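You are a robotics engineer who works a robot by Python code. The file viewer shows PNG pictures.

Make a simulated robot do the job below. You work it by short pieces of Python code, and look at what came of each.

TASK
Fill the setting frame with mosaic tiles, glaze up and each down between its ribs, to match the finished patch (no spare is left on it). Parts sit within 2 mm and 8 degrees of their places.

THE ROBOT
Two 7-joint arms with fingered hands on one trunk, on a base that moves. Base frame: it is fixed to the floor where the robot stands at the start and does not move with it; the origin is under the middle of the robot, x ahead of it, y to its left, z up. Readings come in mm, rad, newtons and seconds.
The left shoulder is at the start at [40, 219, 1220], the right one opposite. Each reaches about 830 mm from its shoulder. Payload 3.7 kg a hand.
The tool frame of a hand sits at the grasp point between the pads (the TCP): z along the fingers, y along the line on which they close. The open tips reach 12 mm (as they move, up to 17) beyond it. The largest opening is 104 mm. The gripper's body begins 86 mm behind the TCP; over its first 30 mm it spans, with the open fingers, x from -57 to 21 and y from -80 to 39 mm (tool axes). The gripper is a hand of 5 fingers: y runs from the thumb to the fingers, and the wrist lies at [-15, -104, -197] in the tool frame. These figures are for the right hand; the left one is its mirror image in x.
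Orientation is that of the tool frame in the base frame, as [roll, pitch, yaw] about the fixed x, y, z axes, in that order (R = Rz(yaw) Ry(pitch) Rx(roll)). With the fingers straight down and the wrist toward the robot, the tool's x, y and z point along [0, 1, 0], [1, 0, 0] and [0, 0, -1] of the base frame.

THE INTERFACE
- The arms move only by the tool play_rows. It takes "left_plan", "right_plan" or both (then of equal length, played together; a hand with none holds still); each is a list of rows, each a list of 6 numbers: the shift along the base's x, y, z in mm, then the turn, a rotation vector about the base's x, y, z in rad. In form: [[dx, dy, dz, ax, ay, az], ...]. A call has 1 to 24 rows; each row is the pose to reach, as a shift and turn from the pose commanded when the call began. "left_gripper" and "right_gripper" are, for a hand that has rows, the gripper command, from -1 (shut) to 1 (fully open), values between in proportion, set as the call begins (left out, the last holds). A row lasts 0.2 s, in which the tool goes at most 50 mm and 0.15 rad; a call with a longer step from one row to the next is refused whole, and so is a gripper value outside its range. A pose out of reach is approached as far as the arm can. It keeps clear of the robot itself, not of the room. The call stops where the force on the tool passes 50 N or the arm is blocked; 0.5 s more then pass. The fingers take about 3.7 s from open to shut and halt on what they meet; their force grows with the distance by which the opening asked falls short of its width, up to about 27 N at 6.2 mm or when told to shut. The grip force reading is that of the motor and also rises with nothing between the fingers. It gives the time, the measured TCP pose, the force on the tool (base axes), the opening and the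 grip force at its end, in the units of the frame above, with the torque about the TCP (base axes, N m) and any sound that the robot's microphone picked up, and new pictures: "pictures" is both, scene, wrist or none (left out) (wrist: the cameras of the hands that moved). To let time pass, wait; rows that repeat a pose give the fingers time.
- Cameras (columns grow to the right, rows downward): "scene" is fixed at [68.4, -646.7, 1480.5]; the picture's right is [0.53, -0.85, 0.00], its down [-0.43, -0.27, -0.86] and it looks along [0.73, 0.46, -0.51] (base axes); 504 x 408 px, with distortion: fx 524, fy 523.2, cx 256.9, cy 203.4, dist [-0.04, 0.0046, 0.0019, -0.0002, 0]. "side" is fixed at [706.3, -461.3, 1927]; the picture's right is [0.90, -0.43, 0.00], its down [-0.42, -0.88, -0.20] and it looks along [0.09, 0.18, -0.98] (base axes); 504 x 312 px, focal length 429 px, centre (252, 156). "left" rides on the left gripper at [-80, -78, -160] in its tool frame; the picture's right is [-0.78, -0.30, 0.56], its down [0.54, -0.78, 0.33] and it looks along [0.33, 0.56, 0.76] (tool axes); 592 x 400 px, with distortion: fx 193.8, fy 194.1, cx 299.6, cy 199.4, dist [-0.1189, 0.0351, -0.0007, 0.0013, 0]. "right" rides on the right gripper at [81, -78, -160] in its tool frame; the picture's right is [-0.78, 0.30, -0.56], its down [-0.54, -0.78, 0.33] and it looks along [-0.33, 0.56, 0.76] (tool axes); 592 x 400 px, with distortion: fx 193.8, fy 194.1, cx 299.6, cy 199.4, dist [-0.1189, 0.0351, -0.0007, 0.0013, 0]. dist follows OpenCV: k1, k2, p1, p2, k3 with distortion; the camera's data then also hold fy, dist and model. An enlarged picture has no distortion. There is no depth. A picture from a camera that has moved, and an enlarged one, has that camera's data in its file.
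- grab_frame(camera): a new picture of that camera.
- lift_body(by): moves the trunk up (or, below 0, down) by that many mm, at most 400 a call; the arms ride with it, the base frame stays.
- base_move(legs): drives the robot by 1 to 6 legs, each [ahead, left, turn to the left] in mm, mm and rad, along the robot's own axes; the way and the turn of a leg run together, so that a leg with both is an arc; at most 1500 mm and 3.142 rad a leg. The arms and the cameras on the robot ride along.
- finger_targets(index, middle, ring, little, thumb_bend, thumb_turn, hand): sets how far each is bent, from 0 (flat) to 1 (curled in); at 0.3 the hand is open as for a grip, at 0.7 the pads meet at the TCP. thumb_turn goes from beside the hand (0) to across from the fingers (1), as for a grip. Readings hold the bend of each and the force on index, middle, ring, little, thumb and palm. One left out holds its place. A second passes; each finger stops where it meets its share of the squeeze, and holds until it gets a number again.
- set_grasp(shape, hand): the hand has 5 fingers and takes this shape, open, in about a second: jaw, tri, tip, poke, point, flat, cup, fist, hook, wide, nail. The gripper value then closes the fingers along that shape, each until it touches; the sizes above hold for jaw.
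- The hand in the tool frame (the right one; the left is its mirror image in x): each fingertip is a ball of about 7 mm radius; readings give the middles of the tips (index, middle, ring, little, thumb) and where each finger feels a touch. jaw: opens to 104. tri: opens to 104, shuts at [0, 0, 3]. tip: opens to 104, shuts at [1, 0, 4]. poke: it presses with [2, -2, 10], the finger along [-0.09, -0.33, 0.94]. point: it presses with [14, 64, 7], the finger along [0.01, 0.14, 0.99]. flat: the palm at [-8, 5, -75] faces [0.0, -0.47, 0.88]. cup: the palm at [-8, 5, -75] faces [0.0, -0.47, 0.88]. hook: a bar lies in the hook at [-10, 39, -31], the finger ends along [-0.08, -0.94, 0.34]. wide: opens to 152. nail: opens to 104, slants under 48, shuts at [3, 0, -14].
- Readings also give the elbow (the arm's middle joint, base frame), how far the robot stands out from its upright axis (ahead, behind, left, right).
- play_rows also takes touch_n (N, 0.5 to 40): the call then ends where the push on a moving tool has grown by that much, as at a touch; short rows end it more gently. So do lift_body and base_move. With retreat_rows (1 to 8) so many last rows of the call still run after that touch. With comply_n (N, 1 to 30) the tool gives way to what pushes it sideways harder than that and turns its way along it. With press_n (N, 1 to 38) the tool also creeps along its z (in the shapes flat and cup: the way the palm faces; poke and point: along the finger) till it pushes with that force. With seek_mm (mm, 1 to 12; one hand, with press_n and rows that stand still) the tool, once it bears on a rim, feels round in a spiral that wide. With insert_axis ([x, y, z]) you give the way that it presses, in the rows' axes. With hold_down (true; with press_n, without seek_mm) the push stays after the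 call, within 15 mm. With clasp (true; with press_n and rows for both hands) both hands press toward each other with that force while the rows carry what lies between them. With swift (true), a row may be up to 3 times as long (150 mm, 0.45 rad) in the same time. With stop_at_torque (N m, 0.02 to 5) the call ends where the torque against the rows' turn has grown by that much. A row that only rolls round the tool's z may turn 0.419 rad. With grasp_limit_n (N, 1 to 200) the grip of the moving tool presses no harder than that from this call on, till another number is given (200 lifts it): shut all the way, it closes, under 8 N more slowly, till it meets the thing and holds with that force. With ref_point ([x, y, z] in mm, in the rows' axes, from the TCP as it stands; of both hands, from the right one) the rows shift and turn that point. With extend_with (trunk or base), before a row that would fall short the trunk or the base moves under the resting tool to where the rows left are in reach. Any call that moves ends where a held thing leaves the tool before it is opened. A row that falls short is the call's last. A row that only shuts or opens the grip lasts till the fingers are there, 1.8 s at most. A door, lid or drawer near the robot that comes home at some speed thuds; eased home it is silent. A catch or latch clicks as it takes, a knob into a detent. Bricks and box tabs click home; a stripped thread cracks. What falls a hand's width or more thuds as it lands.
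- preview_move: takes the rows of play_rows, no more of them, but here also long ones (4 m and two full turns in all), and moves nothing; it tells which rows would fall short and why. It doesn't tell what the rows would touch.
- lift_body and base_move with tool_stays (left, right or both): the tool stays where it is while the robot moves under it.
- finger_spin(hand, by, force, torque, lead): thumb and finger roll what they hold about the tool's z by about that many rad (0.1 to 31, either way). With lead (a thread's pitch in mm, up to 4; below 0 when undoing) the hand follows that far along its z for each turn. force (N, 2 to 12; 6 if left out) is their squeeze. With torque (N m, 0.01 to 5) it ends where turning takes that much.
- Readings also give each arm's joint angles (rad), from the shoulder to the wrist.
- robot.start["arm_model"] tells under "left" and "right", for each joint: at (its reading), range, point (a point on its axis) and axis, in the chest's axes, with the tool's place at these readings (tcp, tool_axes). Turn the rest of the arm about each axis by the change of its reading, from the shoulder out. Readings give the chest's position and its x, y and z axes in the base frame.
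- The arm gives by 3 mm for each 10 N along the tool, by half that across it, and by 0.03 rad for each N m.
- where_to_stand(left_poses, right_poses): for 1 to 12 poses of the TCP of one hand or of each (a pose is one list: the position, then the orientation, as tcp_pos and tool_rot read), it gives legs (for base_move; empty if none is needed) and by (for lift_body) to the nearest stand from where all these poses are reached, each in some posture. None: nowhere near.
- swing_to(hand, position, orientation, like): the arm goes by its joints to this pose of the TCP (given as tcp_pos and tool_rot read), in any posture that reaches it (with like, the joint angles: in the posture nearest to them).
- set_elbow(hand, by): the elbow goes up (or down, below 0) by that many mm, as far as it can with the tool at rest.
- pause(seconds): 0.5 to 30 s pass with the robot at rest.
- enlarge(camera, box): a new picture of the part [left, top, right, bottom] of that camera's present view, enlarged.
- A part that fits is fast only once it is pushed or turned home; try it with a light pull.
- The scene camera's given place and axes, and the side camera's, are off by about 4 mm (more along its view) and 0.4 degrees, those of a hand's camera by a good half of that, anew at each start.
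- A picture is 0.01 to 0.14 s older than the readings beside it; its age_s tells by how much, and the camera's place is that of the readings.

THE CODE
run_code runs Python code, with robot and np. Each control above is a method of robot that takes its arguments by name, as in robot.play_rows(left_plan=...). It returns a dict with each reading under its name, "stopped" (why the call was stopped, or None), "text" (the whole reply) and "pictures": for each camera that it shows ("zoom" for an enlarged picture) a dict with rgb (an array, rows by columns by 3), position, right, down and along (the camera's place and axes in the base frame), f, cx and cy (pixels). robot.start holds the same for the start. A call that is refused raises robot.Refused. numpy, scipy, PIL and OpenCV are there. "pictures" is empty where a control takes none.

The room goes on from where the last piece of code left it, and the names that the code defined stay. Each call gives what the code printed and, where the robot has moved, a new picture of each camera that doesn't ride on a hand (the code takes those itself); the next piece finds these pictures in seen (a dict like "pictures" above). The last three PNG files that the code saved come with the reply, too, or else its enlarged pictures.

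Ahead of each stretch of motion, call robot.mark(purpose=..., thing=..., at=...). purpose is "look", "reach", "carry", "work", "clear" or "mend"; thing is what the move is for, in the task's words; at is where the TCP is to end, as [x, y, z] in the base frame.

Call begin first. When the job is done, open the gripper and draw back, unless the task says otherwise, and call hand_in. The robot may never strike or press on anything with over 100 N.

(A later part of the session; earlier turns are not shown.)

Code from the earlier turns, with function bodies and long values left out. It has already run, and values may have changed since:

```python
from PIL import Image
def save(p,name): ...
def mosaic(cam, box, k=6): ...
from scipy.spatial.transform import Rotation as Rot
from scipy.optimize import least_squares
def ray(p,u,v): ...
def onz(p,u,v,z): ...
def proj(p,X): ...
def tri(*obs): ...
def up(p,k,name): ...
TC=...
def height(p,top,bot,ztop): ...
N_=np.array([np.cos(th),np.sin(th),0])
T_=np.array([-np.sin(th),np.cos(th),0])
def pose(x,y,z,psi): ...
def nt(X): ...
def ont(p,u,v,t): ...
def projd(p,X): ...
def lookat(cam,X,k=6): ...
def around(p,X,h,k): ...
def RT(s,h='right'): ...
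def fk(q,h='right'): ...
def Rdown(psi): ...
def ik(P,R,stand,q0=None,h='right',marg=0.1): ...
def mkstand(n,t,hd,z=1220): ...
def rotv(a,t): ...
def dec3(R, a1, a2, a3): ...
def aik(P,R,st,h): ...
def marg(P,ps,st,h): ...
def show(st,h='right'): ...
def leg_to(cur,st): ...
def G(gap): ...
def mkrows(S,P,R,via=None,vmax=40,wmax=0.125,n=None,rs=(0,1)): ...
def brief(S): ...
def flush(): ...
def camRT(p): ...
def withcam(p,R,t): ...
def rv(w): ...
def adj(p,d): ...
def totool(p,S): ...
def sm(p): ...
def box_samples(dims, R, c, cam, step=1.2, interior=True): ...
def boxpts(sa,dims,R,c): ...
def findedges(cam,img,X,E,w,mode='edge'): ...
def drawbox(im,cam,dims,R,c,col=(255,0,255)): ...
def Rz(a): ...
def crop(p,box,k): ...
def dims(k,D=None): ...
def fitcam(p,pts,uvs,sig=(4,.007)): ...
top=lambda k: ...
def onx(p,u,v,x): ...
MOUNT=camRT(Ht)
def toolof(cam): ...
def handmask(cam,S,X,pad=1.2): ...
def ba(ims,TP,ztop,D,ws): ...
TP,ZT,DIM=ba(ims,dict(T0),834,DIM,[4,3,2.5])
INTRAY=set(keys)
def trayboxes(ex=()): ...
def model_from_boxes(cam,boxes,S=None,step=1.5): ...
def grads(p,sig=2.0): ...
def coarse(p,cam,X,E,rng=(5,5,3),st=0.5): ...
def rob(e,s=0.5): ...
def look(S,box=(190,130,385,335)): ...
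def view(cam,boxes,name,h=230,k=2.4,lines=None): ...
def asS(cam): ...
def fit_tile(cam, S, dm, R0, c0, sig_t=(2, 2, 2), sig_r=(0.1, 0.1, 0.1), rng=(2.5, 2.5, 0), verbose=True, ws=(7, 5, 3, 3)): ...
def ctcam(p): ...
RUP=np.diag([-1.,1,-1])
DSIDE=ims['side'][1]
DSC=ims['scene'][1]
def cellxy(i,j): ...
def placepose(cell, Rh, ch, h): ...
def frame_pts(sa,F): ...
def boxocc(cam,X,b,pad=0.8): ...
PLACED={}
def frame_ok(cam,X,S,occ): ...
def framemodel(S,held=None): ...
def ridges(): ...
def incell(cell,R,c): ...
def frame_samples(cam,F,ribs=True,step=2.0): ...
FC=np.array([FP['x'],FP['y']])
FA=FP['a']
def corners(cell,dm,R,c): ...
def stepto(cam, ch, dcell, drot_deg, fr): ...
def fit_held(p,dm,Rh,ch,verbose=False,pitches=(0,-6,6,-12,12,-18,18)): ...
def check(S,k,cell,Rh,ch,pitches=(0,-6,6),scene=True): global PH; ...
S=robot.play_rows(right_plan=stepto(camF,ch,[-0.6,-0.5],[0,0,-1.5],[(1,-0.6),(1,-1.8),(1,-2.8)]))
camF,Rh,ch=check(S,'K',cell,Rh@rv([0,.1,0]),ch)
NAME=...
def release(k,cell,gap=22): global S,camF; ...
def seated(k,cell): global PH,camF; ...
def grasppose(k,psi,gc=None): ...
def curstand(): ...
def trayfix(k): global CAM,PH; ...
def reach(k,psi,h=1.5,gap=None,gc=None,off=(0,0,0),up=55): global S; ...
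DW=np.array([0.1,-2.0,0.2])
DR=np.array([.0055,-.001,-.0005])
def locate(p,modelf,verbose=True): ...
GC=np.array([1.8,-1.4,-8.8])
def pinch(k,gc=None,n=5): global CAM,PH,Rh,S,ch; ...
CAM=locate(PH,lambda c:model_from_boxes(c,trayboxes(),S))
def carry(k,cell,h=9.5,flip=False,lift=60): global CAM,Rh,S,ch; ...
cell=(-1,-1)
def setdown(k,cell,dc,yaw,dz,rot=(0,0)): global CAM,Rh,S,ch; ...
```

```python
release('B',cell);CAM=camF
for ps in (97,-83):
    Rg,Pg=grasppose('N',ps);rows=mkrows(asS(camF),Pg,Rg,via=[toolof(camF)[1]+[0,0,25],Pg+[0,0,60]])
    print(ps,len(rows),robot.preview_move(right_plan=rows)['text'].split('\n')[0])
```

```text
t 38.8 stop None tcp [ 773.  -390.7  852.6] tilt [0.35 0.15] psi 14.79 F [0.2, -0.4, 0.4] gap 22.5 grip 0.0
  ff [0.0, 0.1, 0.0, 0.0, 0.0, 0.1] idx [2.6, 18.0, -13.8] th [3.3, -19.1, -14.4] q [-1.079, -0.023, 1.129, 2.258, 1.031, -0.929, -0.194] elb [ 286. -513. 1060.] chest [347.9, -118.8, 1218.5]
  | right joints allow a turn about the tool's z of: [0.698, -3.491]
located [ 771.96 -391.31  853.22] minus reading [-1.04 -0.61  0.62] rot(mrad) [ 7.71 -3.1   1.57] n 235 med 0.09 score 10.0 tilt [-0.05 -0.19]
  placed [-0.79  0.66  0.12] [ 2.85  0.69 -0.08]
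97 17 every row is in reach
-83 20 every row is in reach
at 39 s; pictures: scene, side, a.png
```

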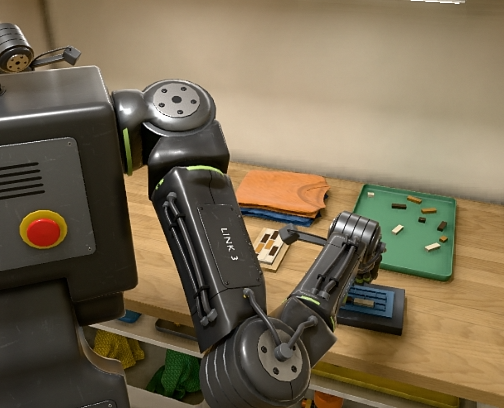

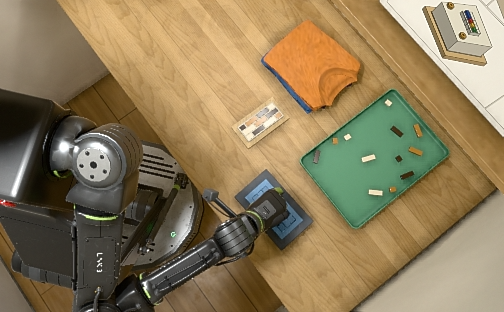

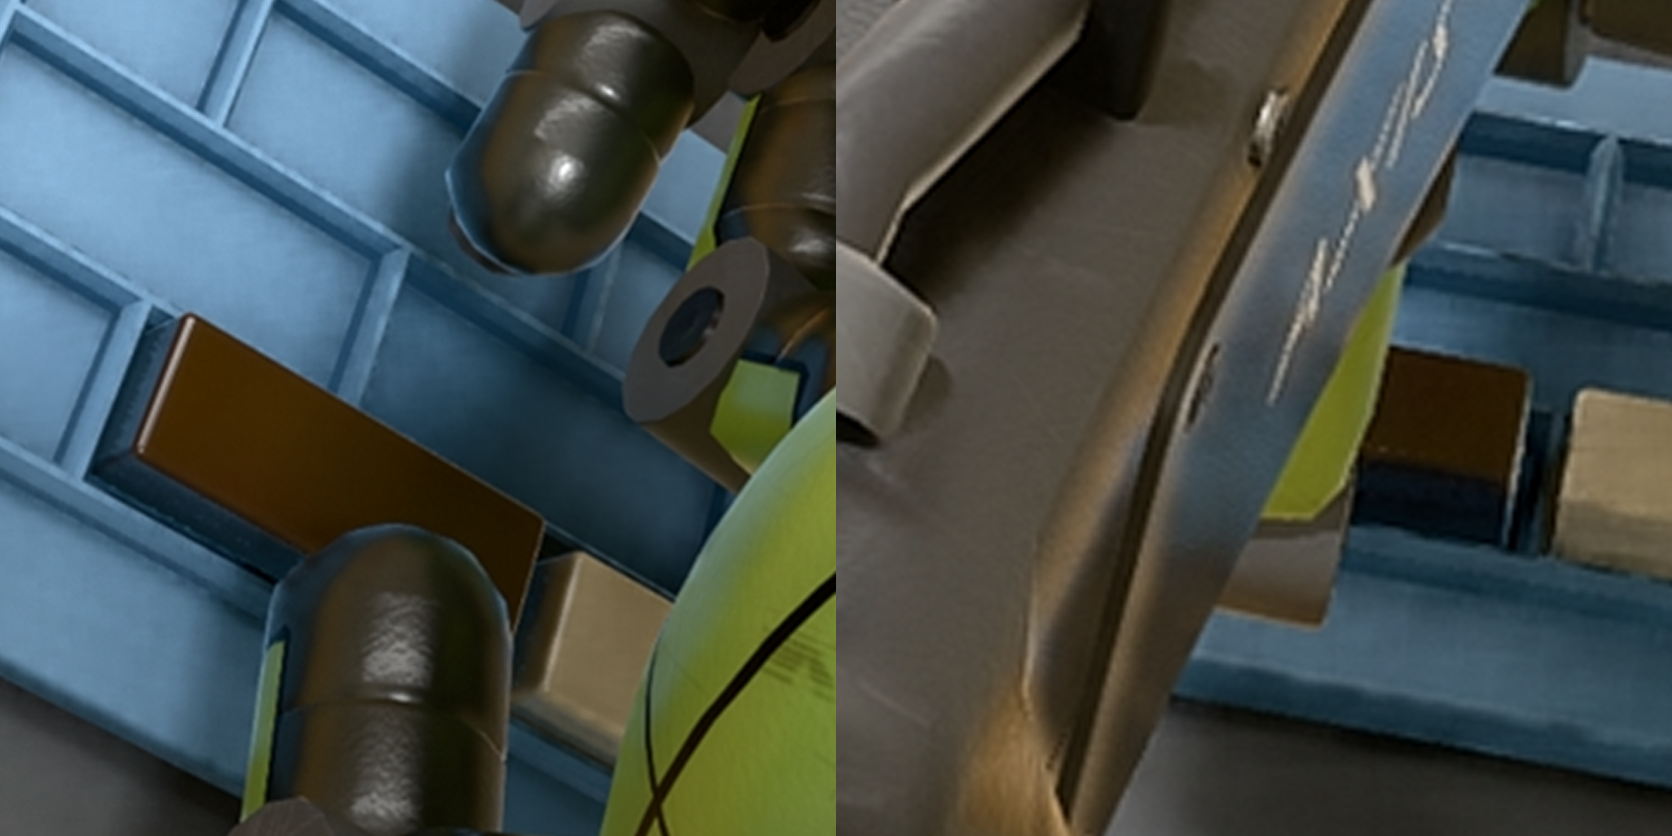

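```python
reach('N',97,h=9,gap=15,gc=[1.8,0.3,-8.5])
Rc,pc=toolof(CAM);CP=adj(lookat('scene',pc+[0,0,25]),DSC);q=crop(CP,[0,0,504,408],3);save(q,'b.png')
def frameview(name='c.png'):
    X=np.r_[FC,848];a=adj(lookat('scene',X),DSC);b=adj(lookat('side',X),DSIDE)
    u,v=proj(a,X);qa=crop(a,[u-220,v-140,u+220,v+140],2.5);u,v=proj(b,X);qb=crop(b,[u-150,v-150,u+150,v+150],2.34)
    h=min(qa['rgb'].shape[0],qb['rgb'].shape[0]);Image.fromarray(np.hstack([qa['rgb'][:h],qb['rgb'][:h]])).save(name);return a,b
frameview();
```

```text
t 43.2 stop None tcp [1048.7 -316.9  829.5] tilt [-0.47  0.55] psi 96.97 F [-0.4, -0.2, 0.5] gap 15.7 grip 0.1
  ff [0.0, 0.0, 0.1, 0.1, 0.0, 0.0] idx [2.8, 14.9, -14.3] th [3.2, -16.3, -13.7] q [0.124, 1.117, 0.295, 0.56, 1.614, -1.571, -1.845] elb [ 702. -522. 1091.] chest [350.7, -119.1, 1218.7]
  | right joints allow a turn about the tool's z of: [4.189, 0.0]
located [1050.29 -316.75  829.46] minus reading [ 1.59  0.15 -0.04] rot(mrad) [0.06 0.73 0.1 ] n 240 med 0.24 score 9.6 tilt [-0.49  0.44]
  tile centre in ct [ 3.37 -1.16 -0.65]
at 43 s; pictures: scene, side, a.png, b.png, c.png
```

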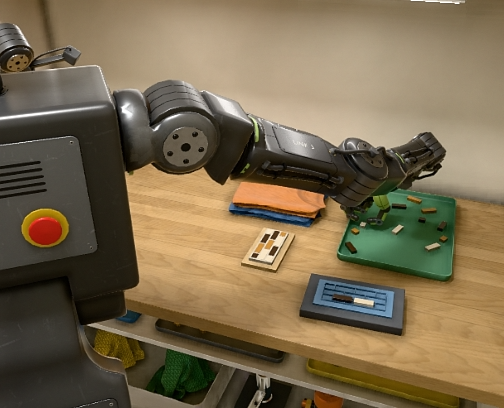

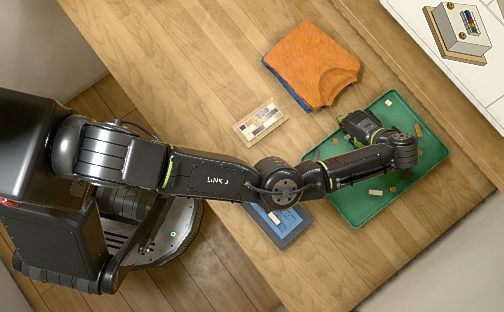

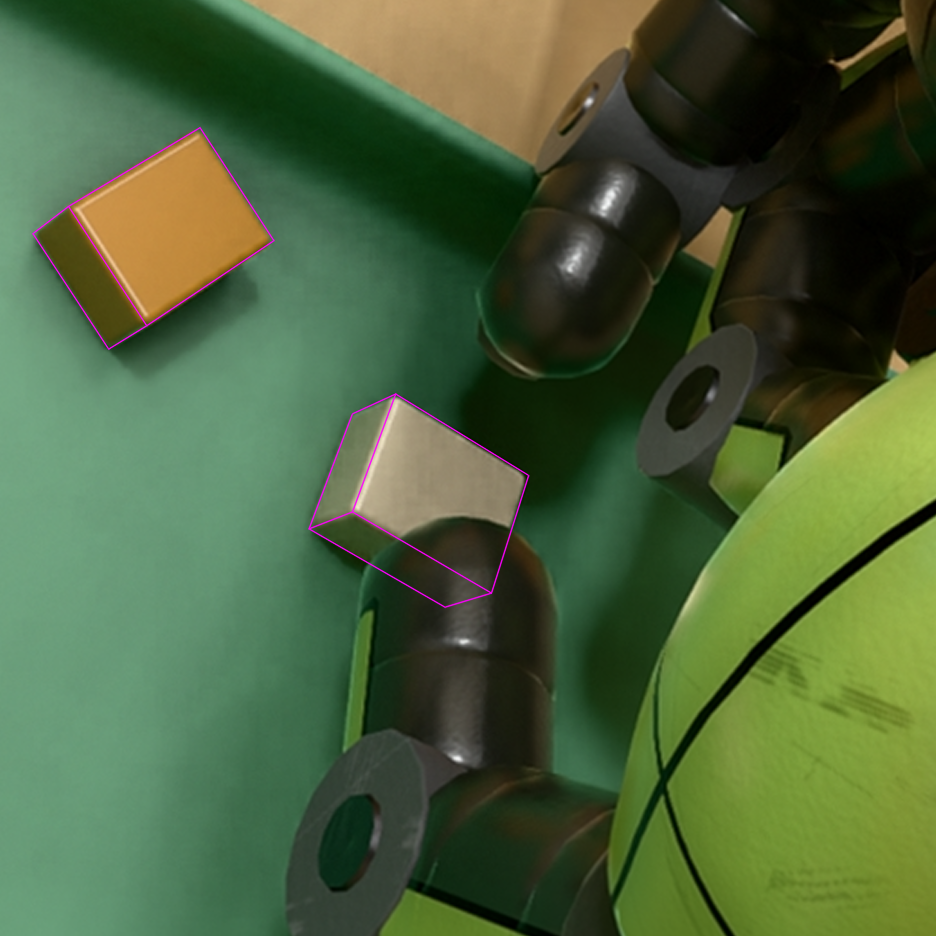

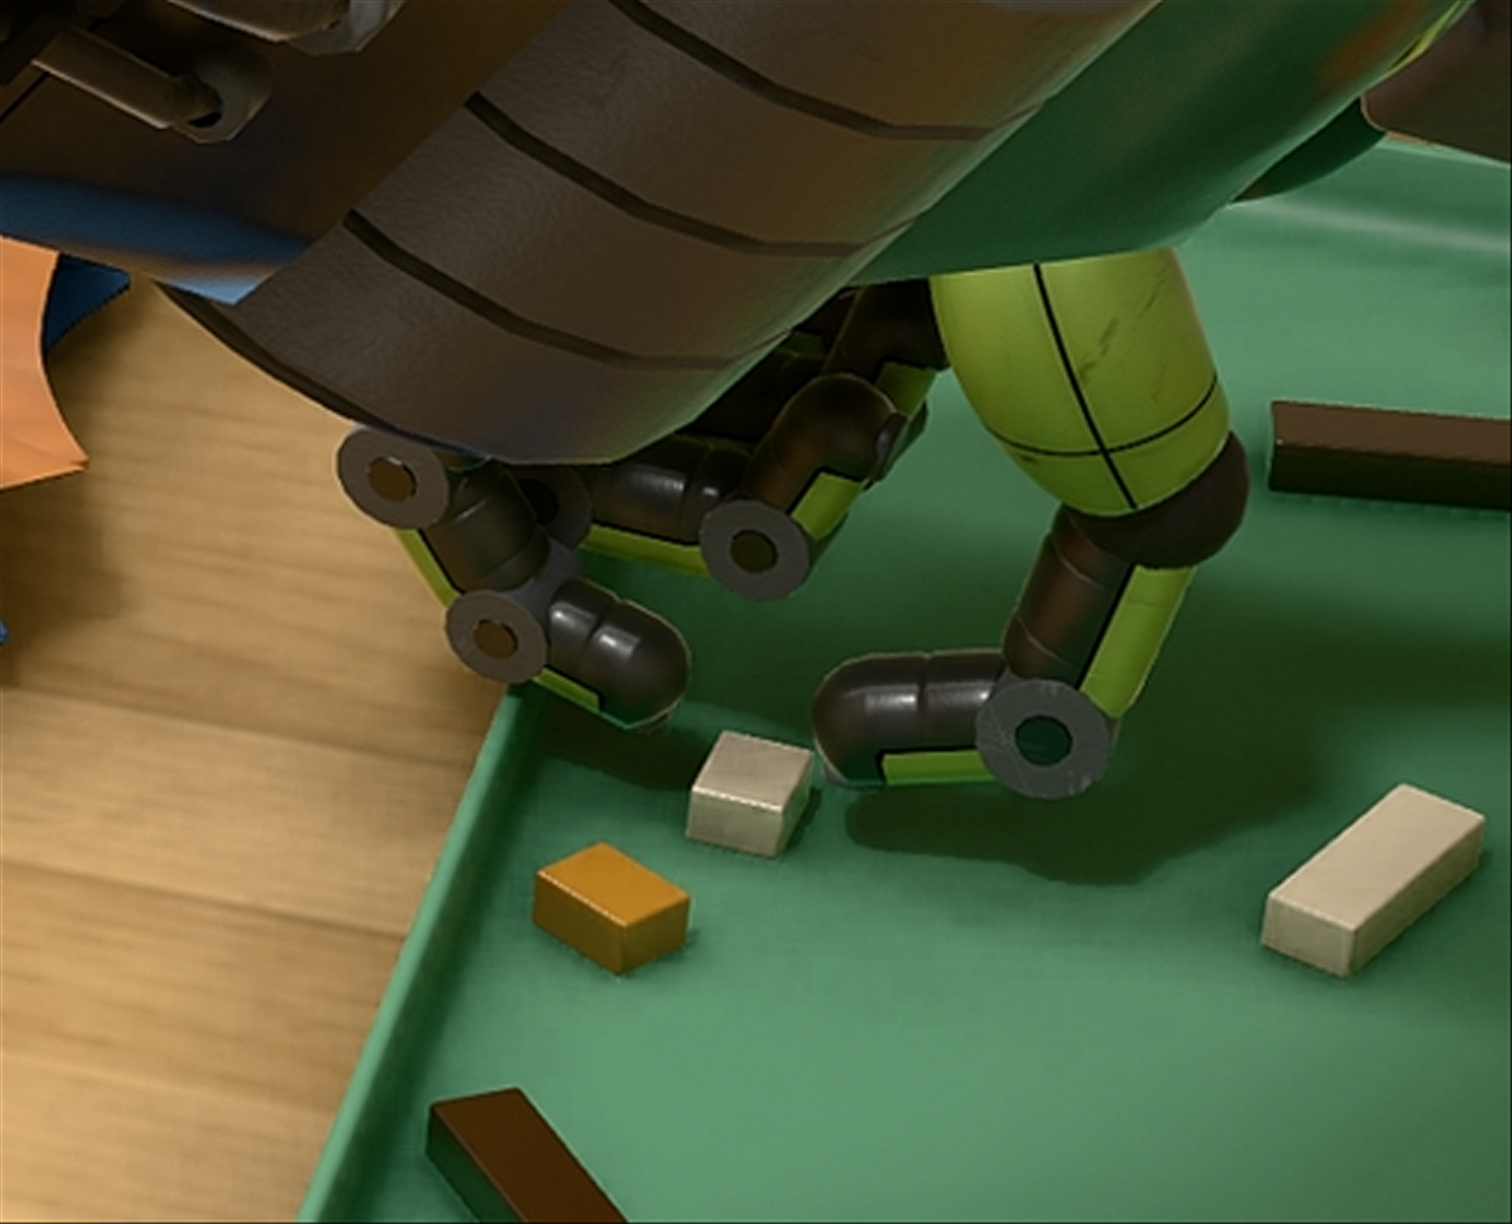

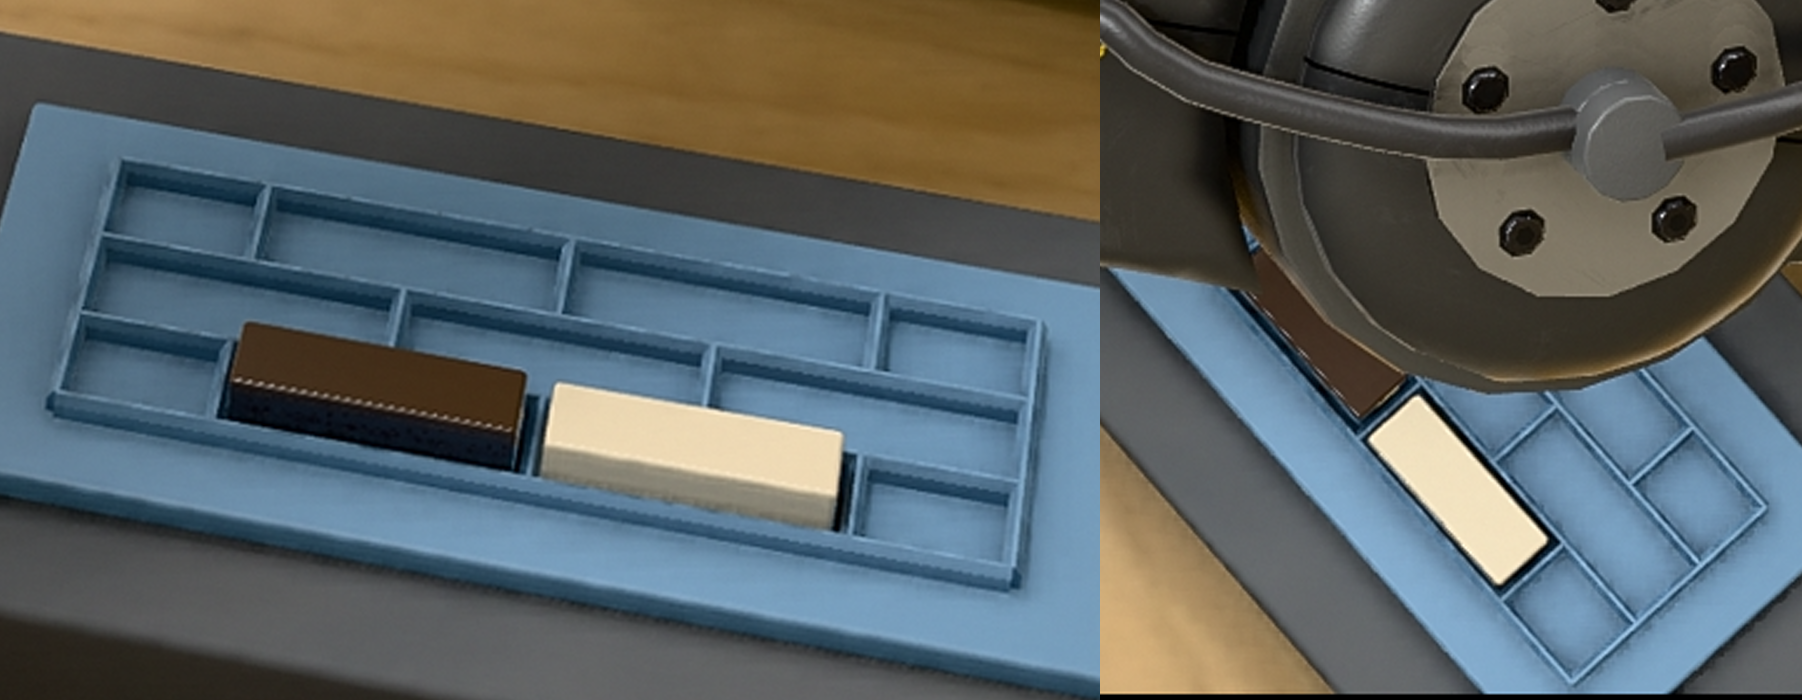

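```python
qa=view(CAM,[],None,h=260,k=1.8);FG={}
for nm,a,b in [('it',(561,297),(635,668)),('dip',(580,108),(494,635)),('tt',(457,615),(873,718)),('ip',(349,843),(1043,738)),('mdip',(692,398),(754,549))]:
    X,e=tri((qa,*a),(q,*b));FG[nm]=Rc.T@(X-pc);print(nm,FG[nm],np.linalg.norm(e[0])*2,nt(X))
a_,b_=frameview('c.png')
for k,cl in (('K',(1,-1)),('B',(-1,-1))):
    R,c=fit_tile(a_,None,*PLACED[k][:1],Rz(FA),PLACED[k][2],sig_t=(2,2,.05),rng=None,ws=(3,2,2),verbose=False);print(k,incell(cl,R,c))
```

```text
it [  4.63  15.34 -16.12] 0.40423103325157494 [ 965.41 -499.22  845.75]
dip [ 10.35  32.16 -19.23] 0.43226535386733805 [ 960.99 -482.05  849.05]
tt [  4.72 -15.6  -16.85] 0.538835118963973 [ 962.99 -530.07  846.21]
ip [ 10.95 -37.73 -23.65] 0.40250113994827513 [ 955.17 -551.73  852.86]
mdip [ -0.18   3.05 -34.01] 0.40634571159555244 [ 969.4  -511.99  863.49]
K (array([-0.5 ,  0.21, -0.1 ]), array([1.22, 0.43, 1.02]))
B (array([-1.14,  0.85,  0.12]), array([-0.01, -0.26, -0.36]))
at 43 s; pictures: c.png
```

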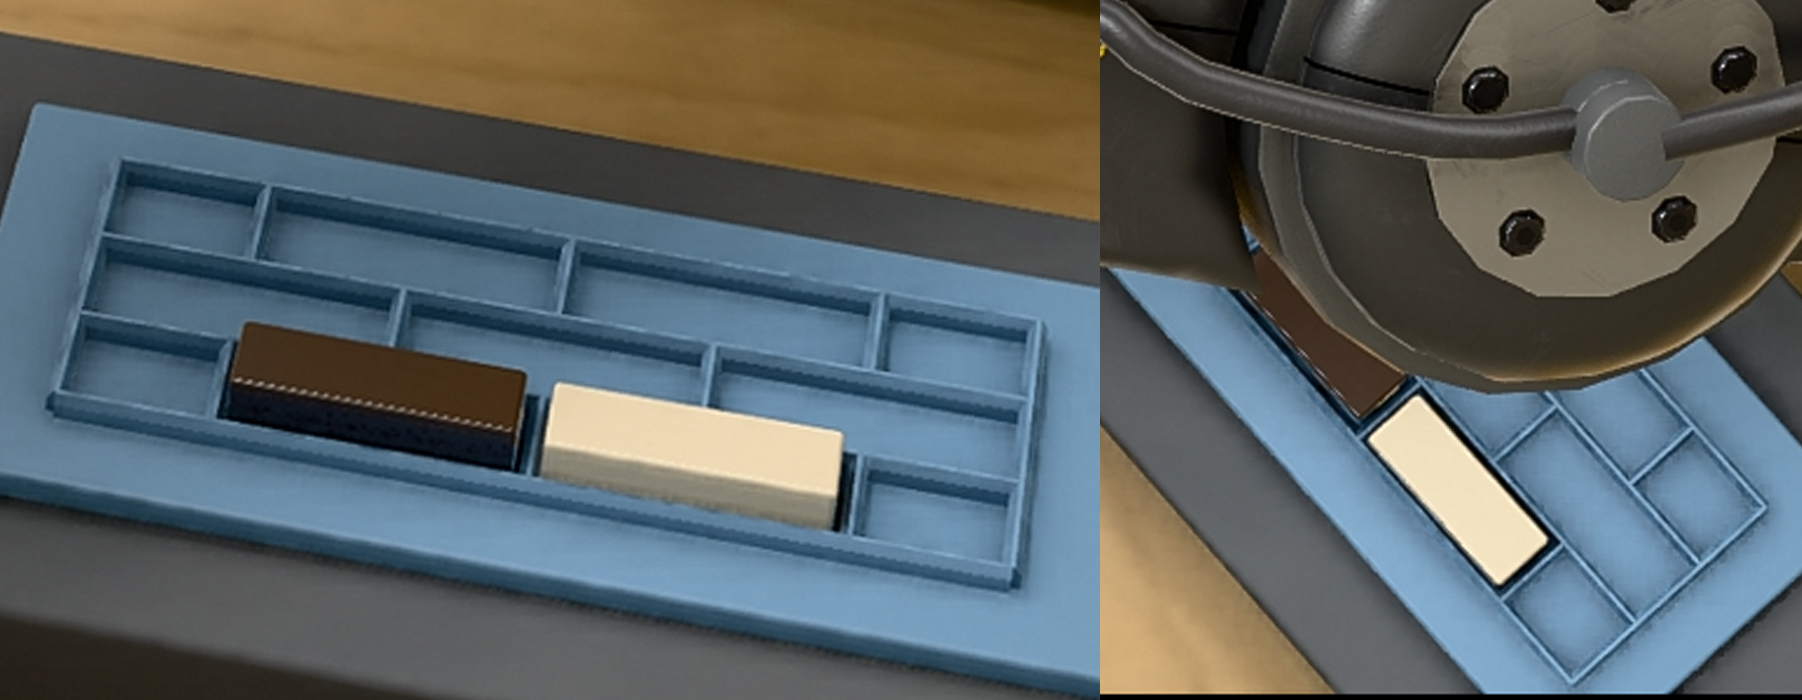

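```python
def fingers(gap):
    # spheres (camera-tool frame) for the two pinching fingers
    e=(gap-15.7)/2;it=np.array([4.4,15.3+e,-16.0]);dp=np.array([2.5,31.3+e,-21.7]);pp=np.array([5,46+e*.7,-41]);tt=np.array([4.5,-15.6-e,-16.9]);ip=np.array([2,-38-e,-23.6]);mc=np.array([4,-50-e*.6,-62])
    B=[(it+s*(dp-it),7.5) for s in np.linspace(0,1,7)]+[(dp+s*(pp-dp),7.8) for s in np.linspace(0,1,7)]+[(tt+s*(ip-tt),8.3) for s in np.linspace(0,1,8)]+[(ip+s*(mc-ip),9) for s in np.linspace(0,1,7)]
    for c,ax,r in ((dp,np.array([7.85,.9,2.5]),6.7),(ip,np.array([9,.3,0]),8.5)):
        for sg in (-1,1):
            B+=[(c+sg*ax+r*np.array([0,np.cos(a),np.sin(a)]),0.1) for a in np.linspace(0,6.28,16)]
    return np.array([b[0] for b in B]),np.array([b[1] for b in B])
def clearance(Rg,Pg,gap,ex=()):
    X,r=fingers(gap);X=X@Rg.T+Pg;n=X@N_;t=X@T_;out={}
    for nm,d in dict(left=(-487.2+(n-843)*0.014)-t,right=t-(-714.2+(n-838)*.013),far=(1148-(t+498)*.018)-n,near=n-(822.5-(t+503)*.012)).items():
        dz=np.maximum(X[:,2]-840,0);out[nm]=round(float((np.hypot(np.where(dz>0,d,np.maximum(d,0)),dz)-1.5-r).min()),1)
    for k in INTRAY:
        if k in ex: continue
        q_=np.abs((X-np.r_[TP[k][:2],ZT-DIM[3]/2])@Rz(TP[k][2]))-dims(k)/2
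        out[k]=round(float((np.linalg.norm(np.maximum(q_,0),axis=1)-r).min()),1)
    return {a:b for a,b in out.items() if b<8}
GC=np.array([2.0,-1.4,-8.5])
for k,ps,g in [('N',97,15),('N',25,20),('N',7,18),('M',3,18),('L',2,24),('F',7,18),('C',22,18),('E',41,18),('J',81,18),('A',23,14)]: print(k,ps,clearance(*grasppose(k,ps),g))
Rg,Pg=grasppose('N',24,[2.6,-0.3,-8.5]);Rc,pc=toolof(CAM)
robot.mark(purpose='reach',thing='small cream tile',at=Pg.round().tolist())
rows=np.array(mkrows(asS(CAM),Pg+[0,0,1.5],Rg));dz=rows[-1,2];n=len(rows)
rows[:,2]=np.interp(np.arange(n),[0,2,n-7,n-1],[2,4,4,dz+2]);rows=np.vstack([rows,rows[-1]]);rows[-1,2]=dz
print([min(clearance(rv(r_[3:])@Rc,pc+r_[:3],20).values(),default=9) for r_ in rows])
```

```text
N 97 {'left': -6.6, 'N': 0.8}
N 25 {'N': 1.4, 'M': 3.1}
N 7 {'N': 0.6, 'M': 0.3}
M 3 {'left': 1.0, 'N': -0.8, 'M': 1.8, 'L': 7.1}
L 2 {'left': 3.0, 'near': -3.3, 'L': 1.0}
F 7 {'E': 1.7, 'F': 2.1}
C 22 {'C': 2.1}
E 41 {'E': 2.1, 'D': 2.2}
J 81 {'J': 2.1}
A 23 {'left': 6.7, 'far': -4.1, 'A': 0.4}
[2.2, 3.2, 4.2, 4.4, 4.7, 5.3, 4.9, 4.5, 4.9, 4.8, 6.7, 6.6, 5.6, 4.7, 3.8, 2.7]
at 43 s; pictures: none, as the robot has not moved
```

```python
S=robot.play_rows(right_plan=rows.round(4).tolist(),right_gripper=G(20));brief(S);trayfix('N')
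```

```text
t 47.3 stop None tcp [1046.  -319.6  823.4] tilt [-0.01 -0.19] psi 23.96 F [-0.5, 0.4, -0.4] gap 19.7 grip 0.1
  ff [0.1, 0.1, 0.0, 0.0, 0.1, 0.0] idx [2.8, 16.9, -13.6] th [2.9, -18.1, -15.3] q [-0.6, 0.841, 0.763, 1.47, 1.049, -0.887, -0.105] elb [ 573. -580. 1046.] chest [350.2, -120.8, 1218.4]
  | right joints allow a turn about the tool's z of: [2.967, -1.396]
located [1045.88 -322.2   823.73] minus reading [-0.12 -2.6   0.33] rot(mrad) [ 5.54 -2.33  0.64] n 189 med 0.33 score 9.3 tilt [-0.19 -0.39]
  tile centre in ct [ 3.04  2.64 -6.42]
at 47 s; pictures: scene, side, a.png
```

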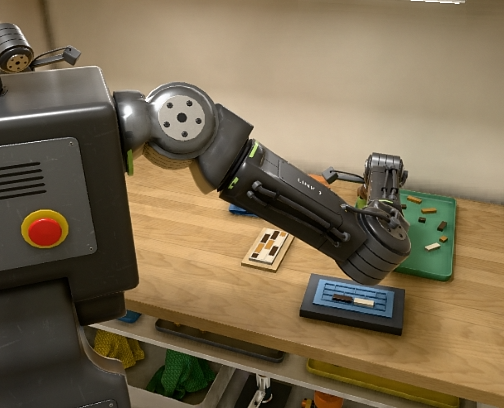

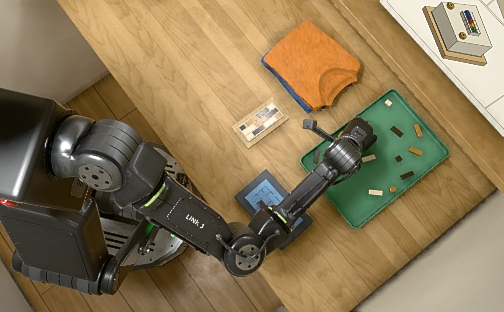

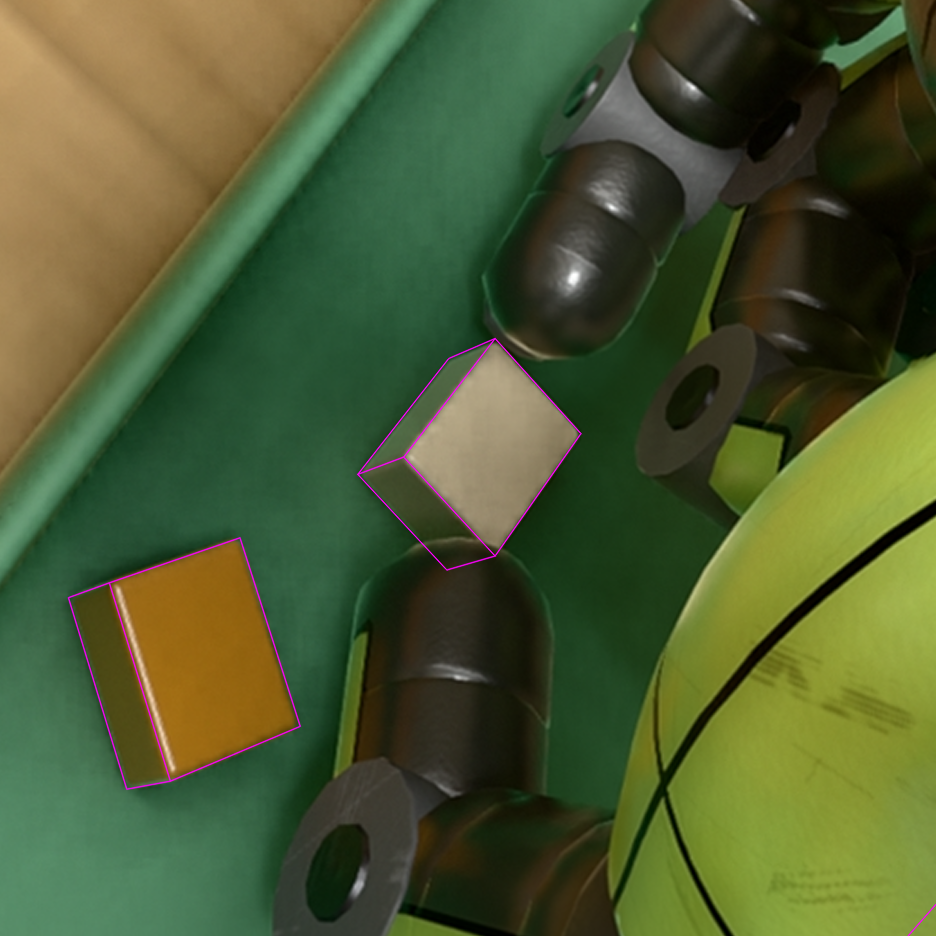

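```python
PIV=np.array([1.8,-2,-9.5])
def fit_held(p,dm,Rh,ch,verbose=False,pitches=(0,-6,6),yaws=(0,),ysig=0.25):
    cam=ctcam(p);S=p['S'];grads(cam);cands=[];lw=abs(Rh[1,0])>0.7
    for ya in yaws:
      for pa in pitches:
        Q=rv([0,np.radians(pa),0]);R0=Q@Rh@Rz(np.radians(ya));c0=PIV+Q@(ch-PIV)
        try:
            R,c=fit_tile(cam,S,dm,R0,c0,sig_t=(1.5,1.5,1.0),rng=(3,3,0),verbose=False)
            if ysig:
                d=c-MOUNT[1];c=c+d*(YC-c[1])/d[1]
                R,c=fit_tile(cam,S,dm,R,c,sig_t=(ysig*.4,1.5,1.5) if lw else (1.5,ysig*.4,1.5),sig_r=(.05,.05,.05),rng=None,ws=(4,3),verbose=False)
        except Exception as ex: continue
        sa=box_samples(dm,R,c,cam,step=0.6);X=boxpts(sa,dm,R,c);ok=handmask(cam,S,X,pad=0.8)&(sa[:,10]>0.8)
        uv,n,k=findedges(cam,sm(cam),X[ok],sa[ok,3:6]@R.T,3);e=np.abs(((proj(cam,X[ok])-uv)*n).sum(1))
        cands.append((np.mean(k*np.exp(-(e/0.8)**2)),R,c))
    cands.sort(key=lambda a:-a[0]);sc,R,c=cands[0];Rn=RUP@Rz(np.round(np.arctan2(*(RUP.T@R)[1::-1,0])/(np.pi/2))*np.pi/2)
    print('  held: centre',c,'rot',np.degrees(Rot.from_matrix(Rn.T@R).as_rotvec()),'score',round(sc,2),[round(float(a[0]),2) for a in cands[1:5]])
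    return R,c
YC=-2.0
def pinch(k,gc=None,n=5,quarter=0):
    global S,CAM,PH,Rh,ch
    Rc,pc=toolof(CAM);cw=np.r_[TP[k][:2],ZT-DIM[3]/2];d=cw-Rc@(GC if gc is None else np.array(gc))-pc
    S=robot.play_rows(right_plan=[d.round(2).tolist()+[0,0,0]]*n,right_gripper=-1,grasp_limit_n=5);brief(S)
    INTRAY.discard(k);PH=look(S,(230,170,370,300))
    R_,t_=camRT(CAM);CAM=withcam(PH,R_,t_+d)
    c0=Rc.T@(cw-pc-d);c0[1]=YC
    Rh,ch=fit_held(PH,dims(k),RUP@Rz(quarter*np.pi/2),c0,pitches=(0,-5,5),yaws=(0,-12,12));view(ctcam(PH),[(dims(k),Rh,ch)],'a.png',h=190,k=2.4)
pinch('N',[2.6,-1.0,-8.5],quarter=-1)
```

```text
t 48.8 stop None tcp [1050.9 -317.   822. ] tilt [ 0.04 -0.17] psi 23.96 F [0.0, -0.6, 0.7] gap 12.0 grip 4.6
  ff [4.2, 0.1, 0.1, 0.1, 4.3, 0.0] idx [3.1, 12.4, -14.2] th [2.8, -13.8, -15.6] q [-0.585, 0.85, 0.749, 1.454, 1.049, -0.881, -0.106] elb [ 576. -580. 1043.] chest [350.0, -120.8, 1218.4]
  | right_touch: [[1.5, 6.6, -8.1], -, -, -, [-0.9, -8.5, -8.1]]
  | right joints allow a turn about the tool's z of: [2.793, -1.396]
  held: centre [  3.55  -1.99 -10.33] rot [ 1.23  1.87 -1.73] score 0.94 [0.94, 0.94, 0.94, 0.93]
at 49 s; pictures: scene, side, a.png
```

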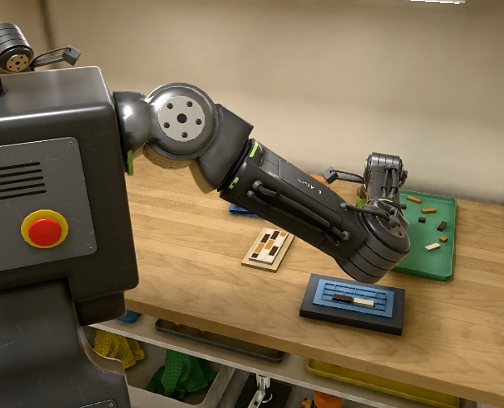

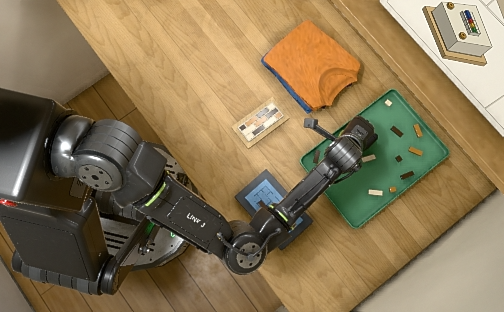

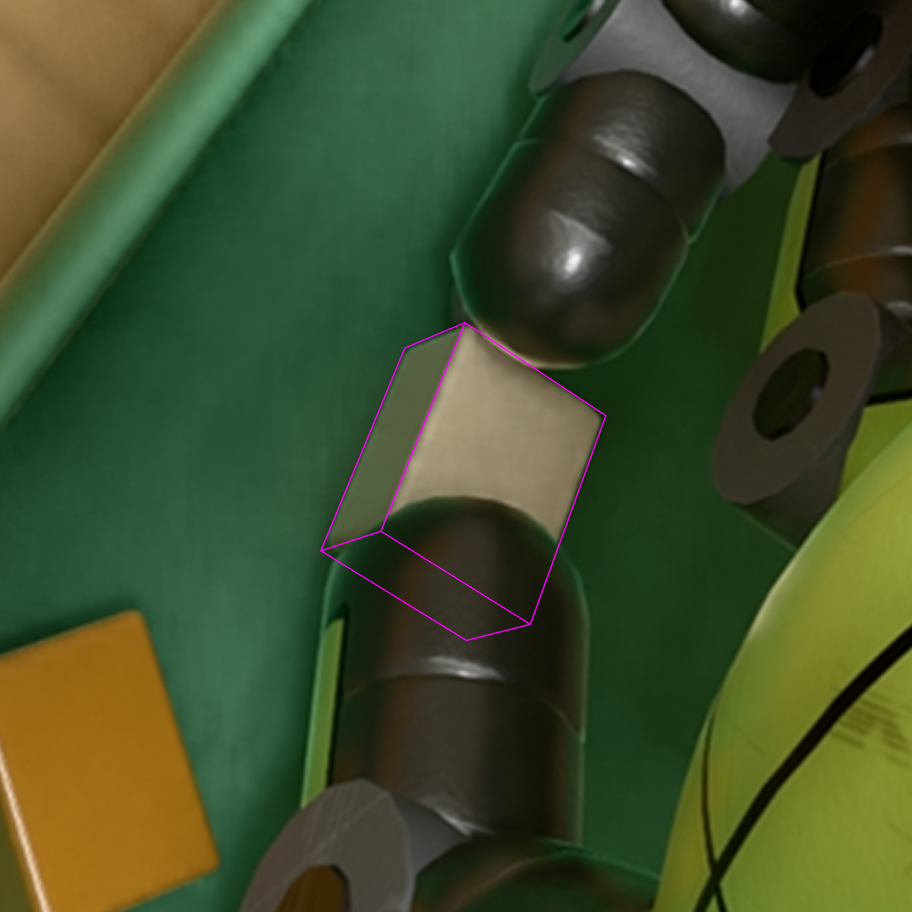

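```python
YC=-1.0;ch=np.array([2.5,-1.0,-8.4])
cell=(-2.5,-1);carry('N',cell)
```

```text
t 53.1 stop None tcp [ 763.1 -359.7  848.7] tilt [-0.24  0.38] psi 107.57 F [0.3, 0.1, -0.1] gap 11.9 grip 4.9
  ff [3.5, 0.0, 0.0, 0.1, 3.5, 0.0] idx [3.1, 12.4, -14.2] th [2.8, -13.8, -15.6] q [-0.925, 0.407, 1.14, 1.883, 1.623, -1.707, -1.653] elb [ 412. -576. 1042.] chest [349.9, -120.0, 1218.0]
  | right_touch: [[-1.7, 6.5, -8.5], -, -, -, [-1.1, -9.1, -8.2]]
  | right joints allow a turn about the tool's z of: [1.571, -2.094]
  held: centre [ 2.51 -1.01 -8.51] rot [ 8.34  0.71 -3.38] score 0.92 [0.91, 0.7, 0.7, 0.5]
located [ 764.13 -359.4   849.09] minus reading [1.03 0.3  0.39] rot(mrad) [ 3.87  2.06 -0.71] n 201 med 0.09 score 9.1 tilt [-0.24  0.08]
  in cell [-1.43  2.06  9.69] [ 8.12  0.97 -1.77]
[[-1.68  2.89  9.03]
 [-1.29  2.77 10.72]
 [-1.68  2.44  8.74]
 [-1.3   2.31 10.43]]
at 53 s; pictures: scene, side, a.png
```

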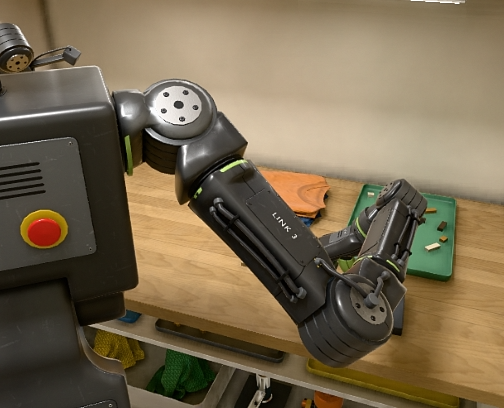

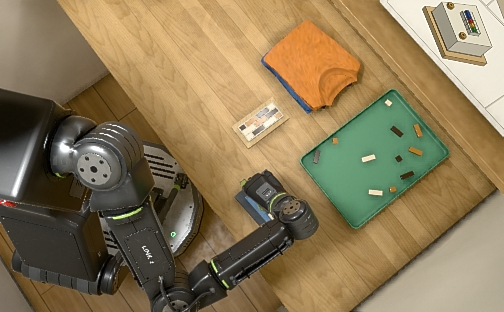

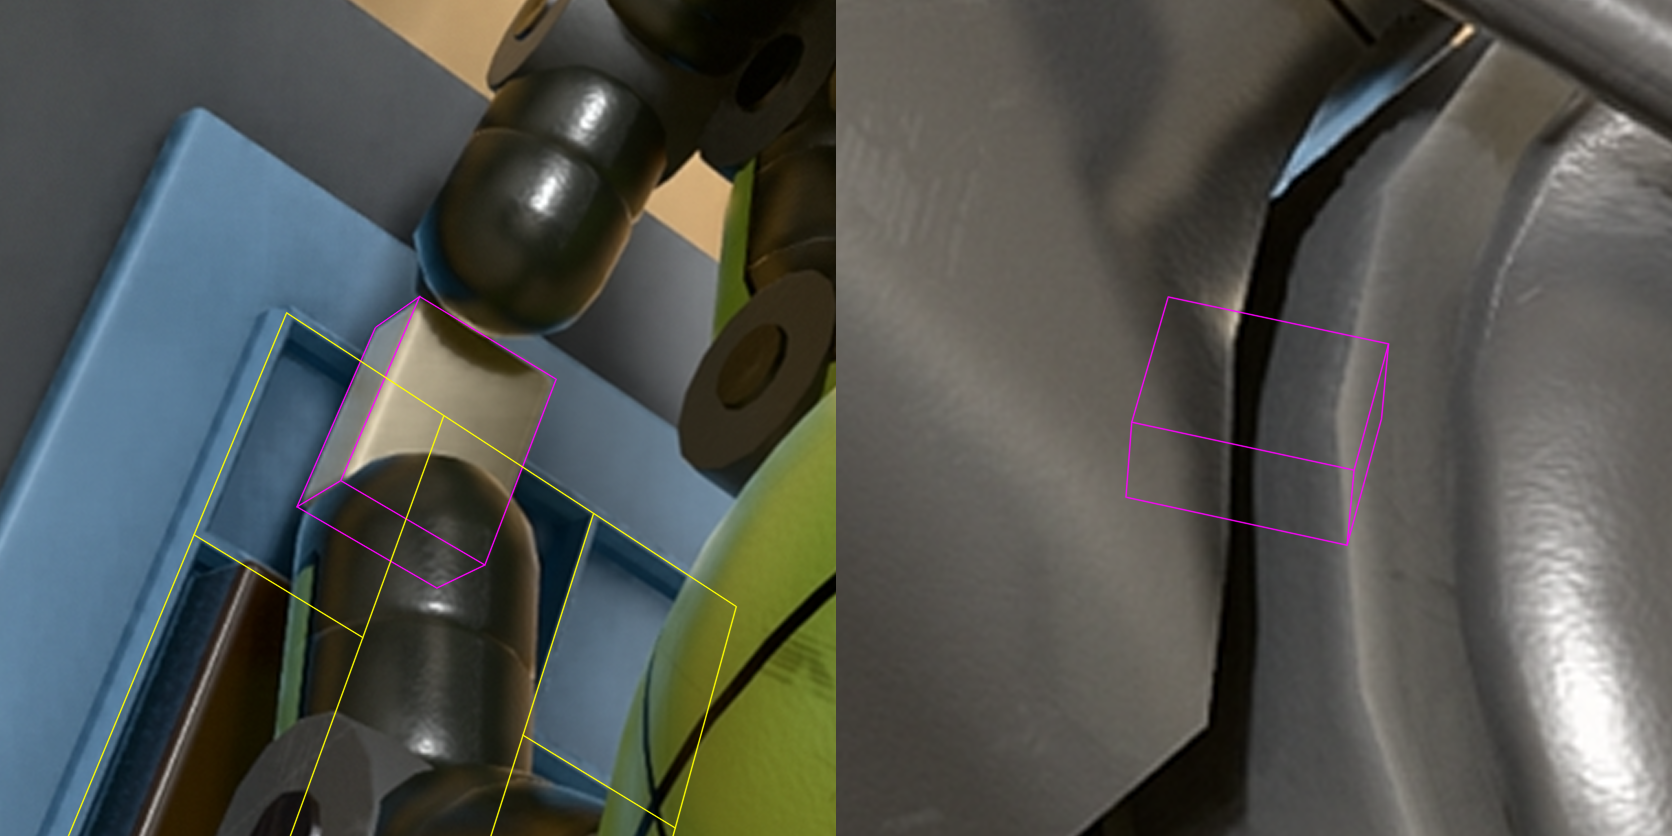

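```python
setdown('N',cell,[1.4,-2.25],1.7,6.2,rot=(-4,0))
```

```text
t 54.6 stop None tcp [ 761.5 -361.5  842.6] tilt [-3.78 -0.81] psi 109.4 F [-0.3, 0.2, -0.2] gap 11.6 grip 5.3
  ff [4.0, 0.0, 0.0, 0.0, 4.2, 0.0] idx [4.5, 12.1, -13.3] th [2.8, -13.8, -15.6] q [-0.92, 0.452, 1.098, 1.838, 1.621, -1.735, -1.644] elb [ 424. -581. 1043.] chest [349.9, -119.8, 1218.0]
  | right_touch: [[-1.5, 7.2, -8.3], -, -, -, [-0.7, -8.6, -8.0]]
  | right joints allow a turn about the tool's z of: [1.745, -2.094]
  held: centre [ 2.52 -1.   -8.16] rot [ 8.25  1.53 -2.09] score 0.88 [0.88, 0.7]
located [ 762.26 -360.93  842.13] minus reading [ 0.76  0.57 -0.47] rot(mrad) [3.11 1.45 1.29] n 177 med 0.09 score 8.4 tilt [-3.82 -1.  ]
  in cell [-0.41  0.4   2.52] [4.26 1.91 1.25]
[[-0.42  0.53  2.33]
 [-0.66  0.49  3.23]
 [-0.43  0.88  1.83]
 [-0.67  0.84  2.73]]
at 55 s; pictures: scene, side, a.png
```

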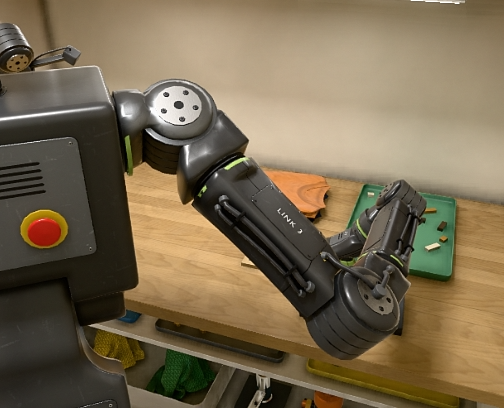

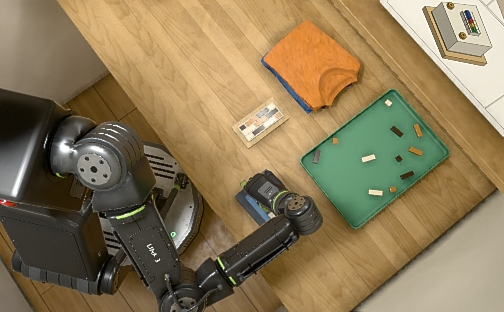

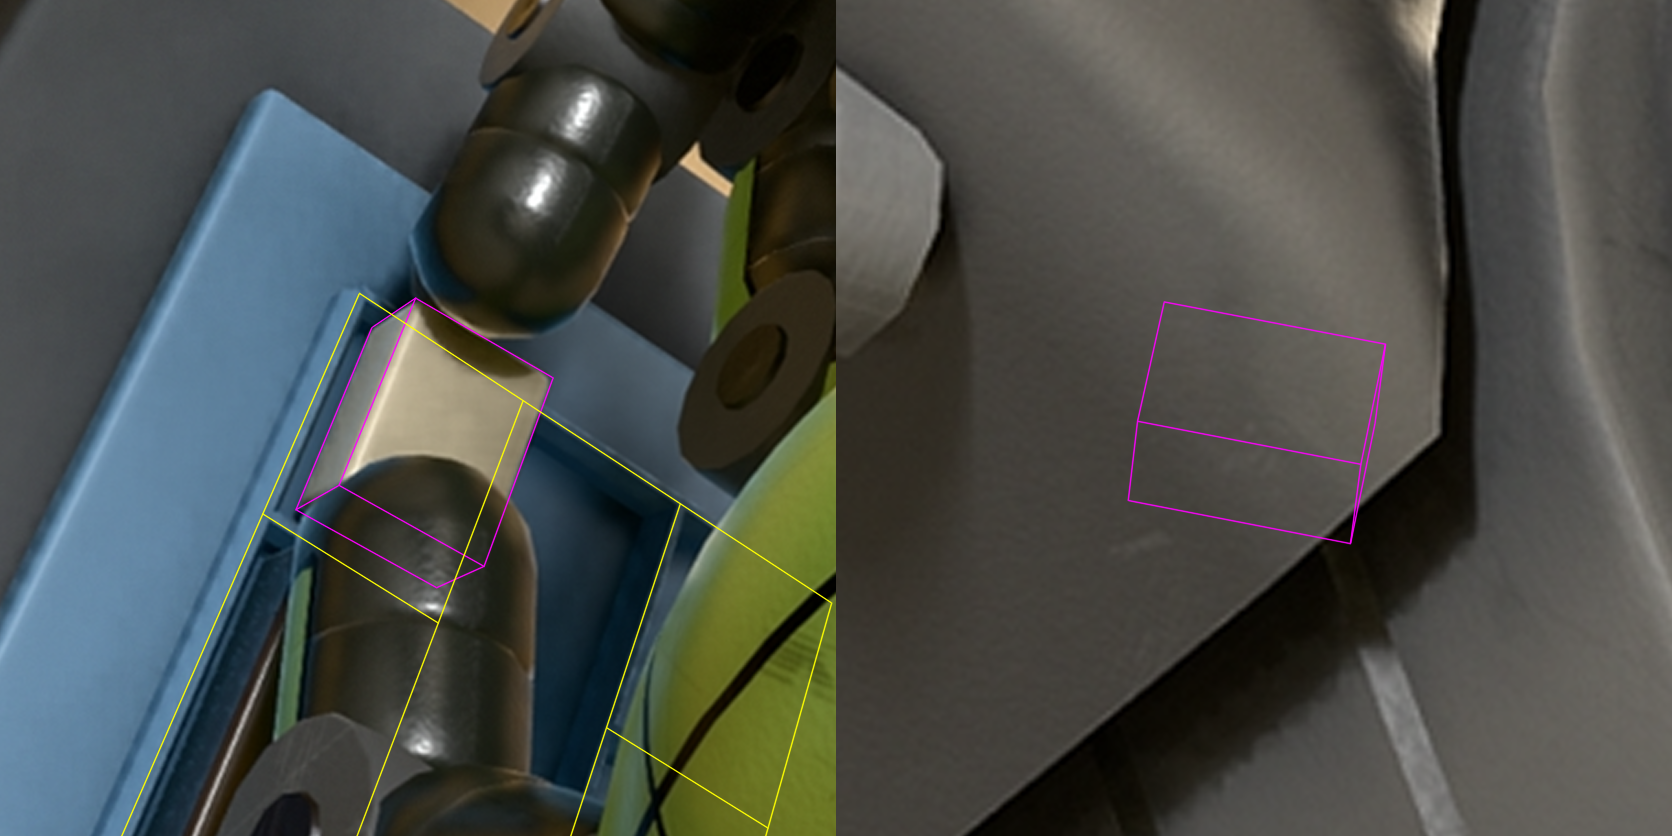

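```python
release('N',cell,gap=19);CAM=camF
for ps in (0,3,6):
    for gc in ([2.6,0.3,-8.3],[3.2,0.3,-8.3]): print(ps,gc,clearance(*grasppose('M',ps,gc),19))
```

```text
t 56.5 stop None tcp [ 762.7 -361.9  854.8] tilt [-3.67 -0.77] psi 109.34 F [0.0, -0.3, -0.2] gap 19.0 grip 0.1
  ff [0.0, 0.0, 0.0, 0.1, 0.0, 0.0] idx [3.2, 17.0, -14.2] th [2.8, -17.8, -14.9] q [-0.93, 0.457, 1.124, 1.861, 1.642, -1.751, -1.618] elb [ 425. -585. 1046.] chest [350.0, -119.9, 1218.0]
  | right joints allow a turn about the tool's z of: [1.92, -2.094]
located [ 762.9  -360.27  853.97] minus reading [ 0.2   1.63 -0.83] rot(mrad) [ 4.79  1.17 -1.03] n 208 med 0.1 score 8.2 tilt [-3.78 -1.08]
  placed [-0.45 -0.08  0.12] [-6.07  2.18  1.16]
0 [2.6, 0.3, -8.3] {'left': -0.9, 'M': 2.1, 'L': 5.3}
0 [3.2, 0.3, -8.3] {'left': -0.4, 'M': 2.3, 'L': 5.6}
3 [2.6, 0.3, -8.3] {'left': 1.3, 'M': 1.8, 'L': 5.7}
3 [3.2, 0.3, -8.3] {'left': 1.9, 'M': 2.0, 'L': 5.5}
6 [2.6, 0.3, -8.3] {'left': 3.6, 'M': 1.4, 'L': 5.2}
6 [3.2, 0.3, -8.3] {'left': 4.2, 'M': 1.6, 'L': 5.2}
at 56 s; pictures: scene, side, a.png
```

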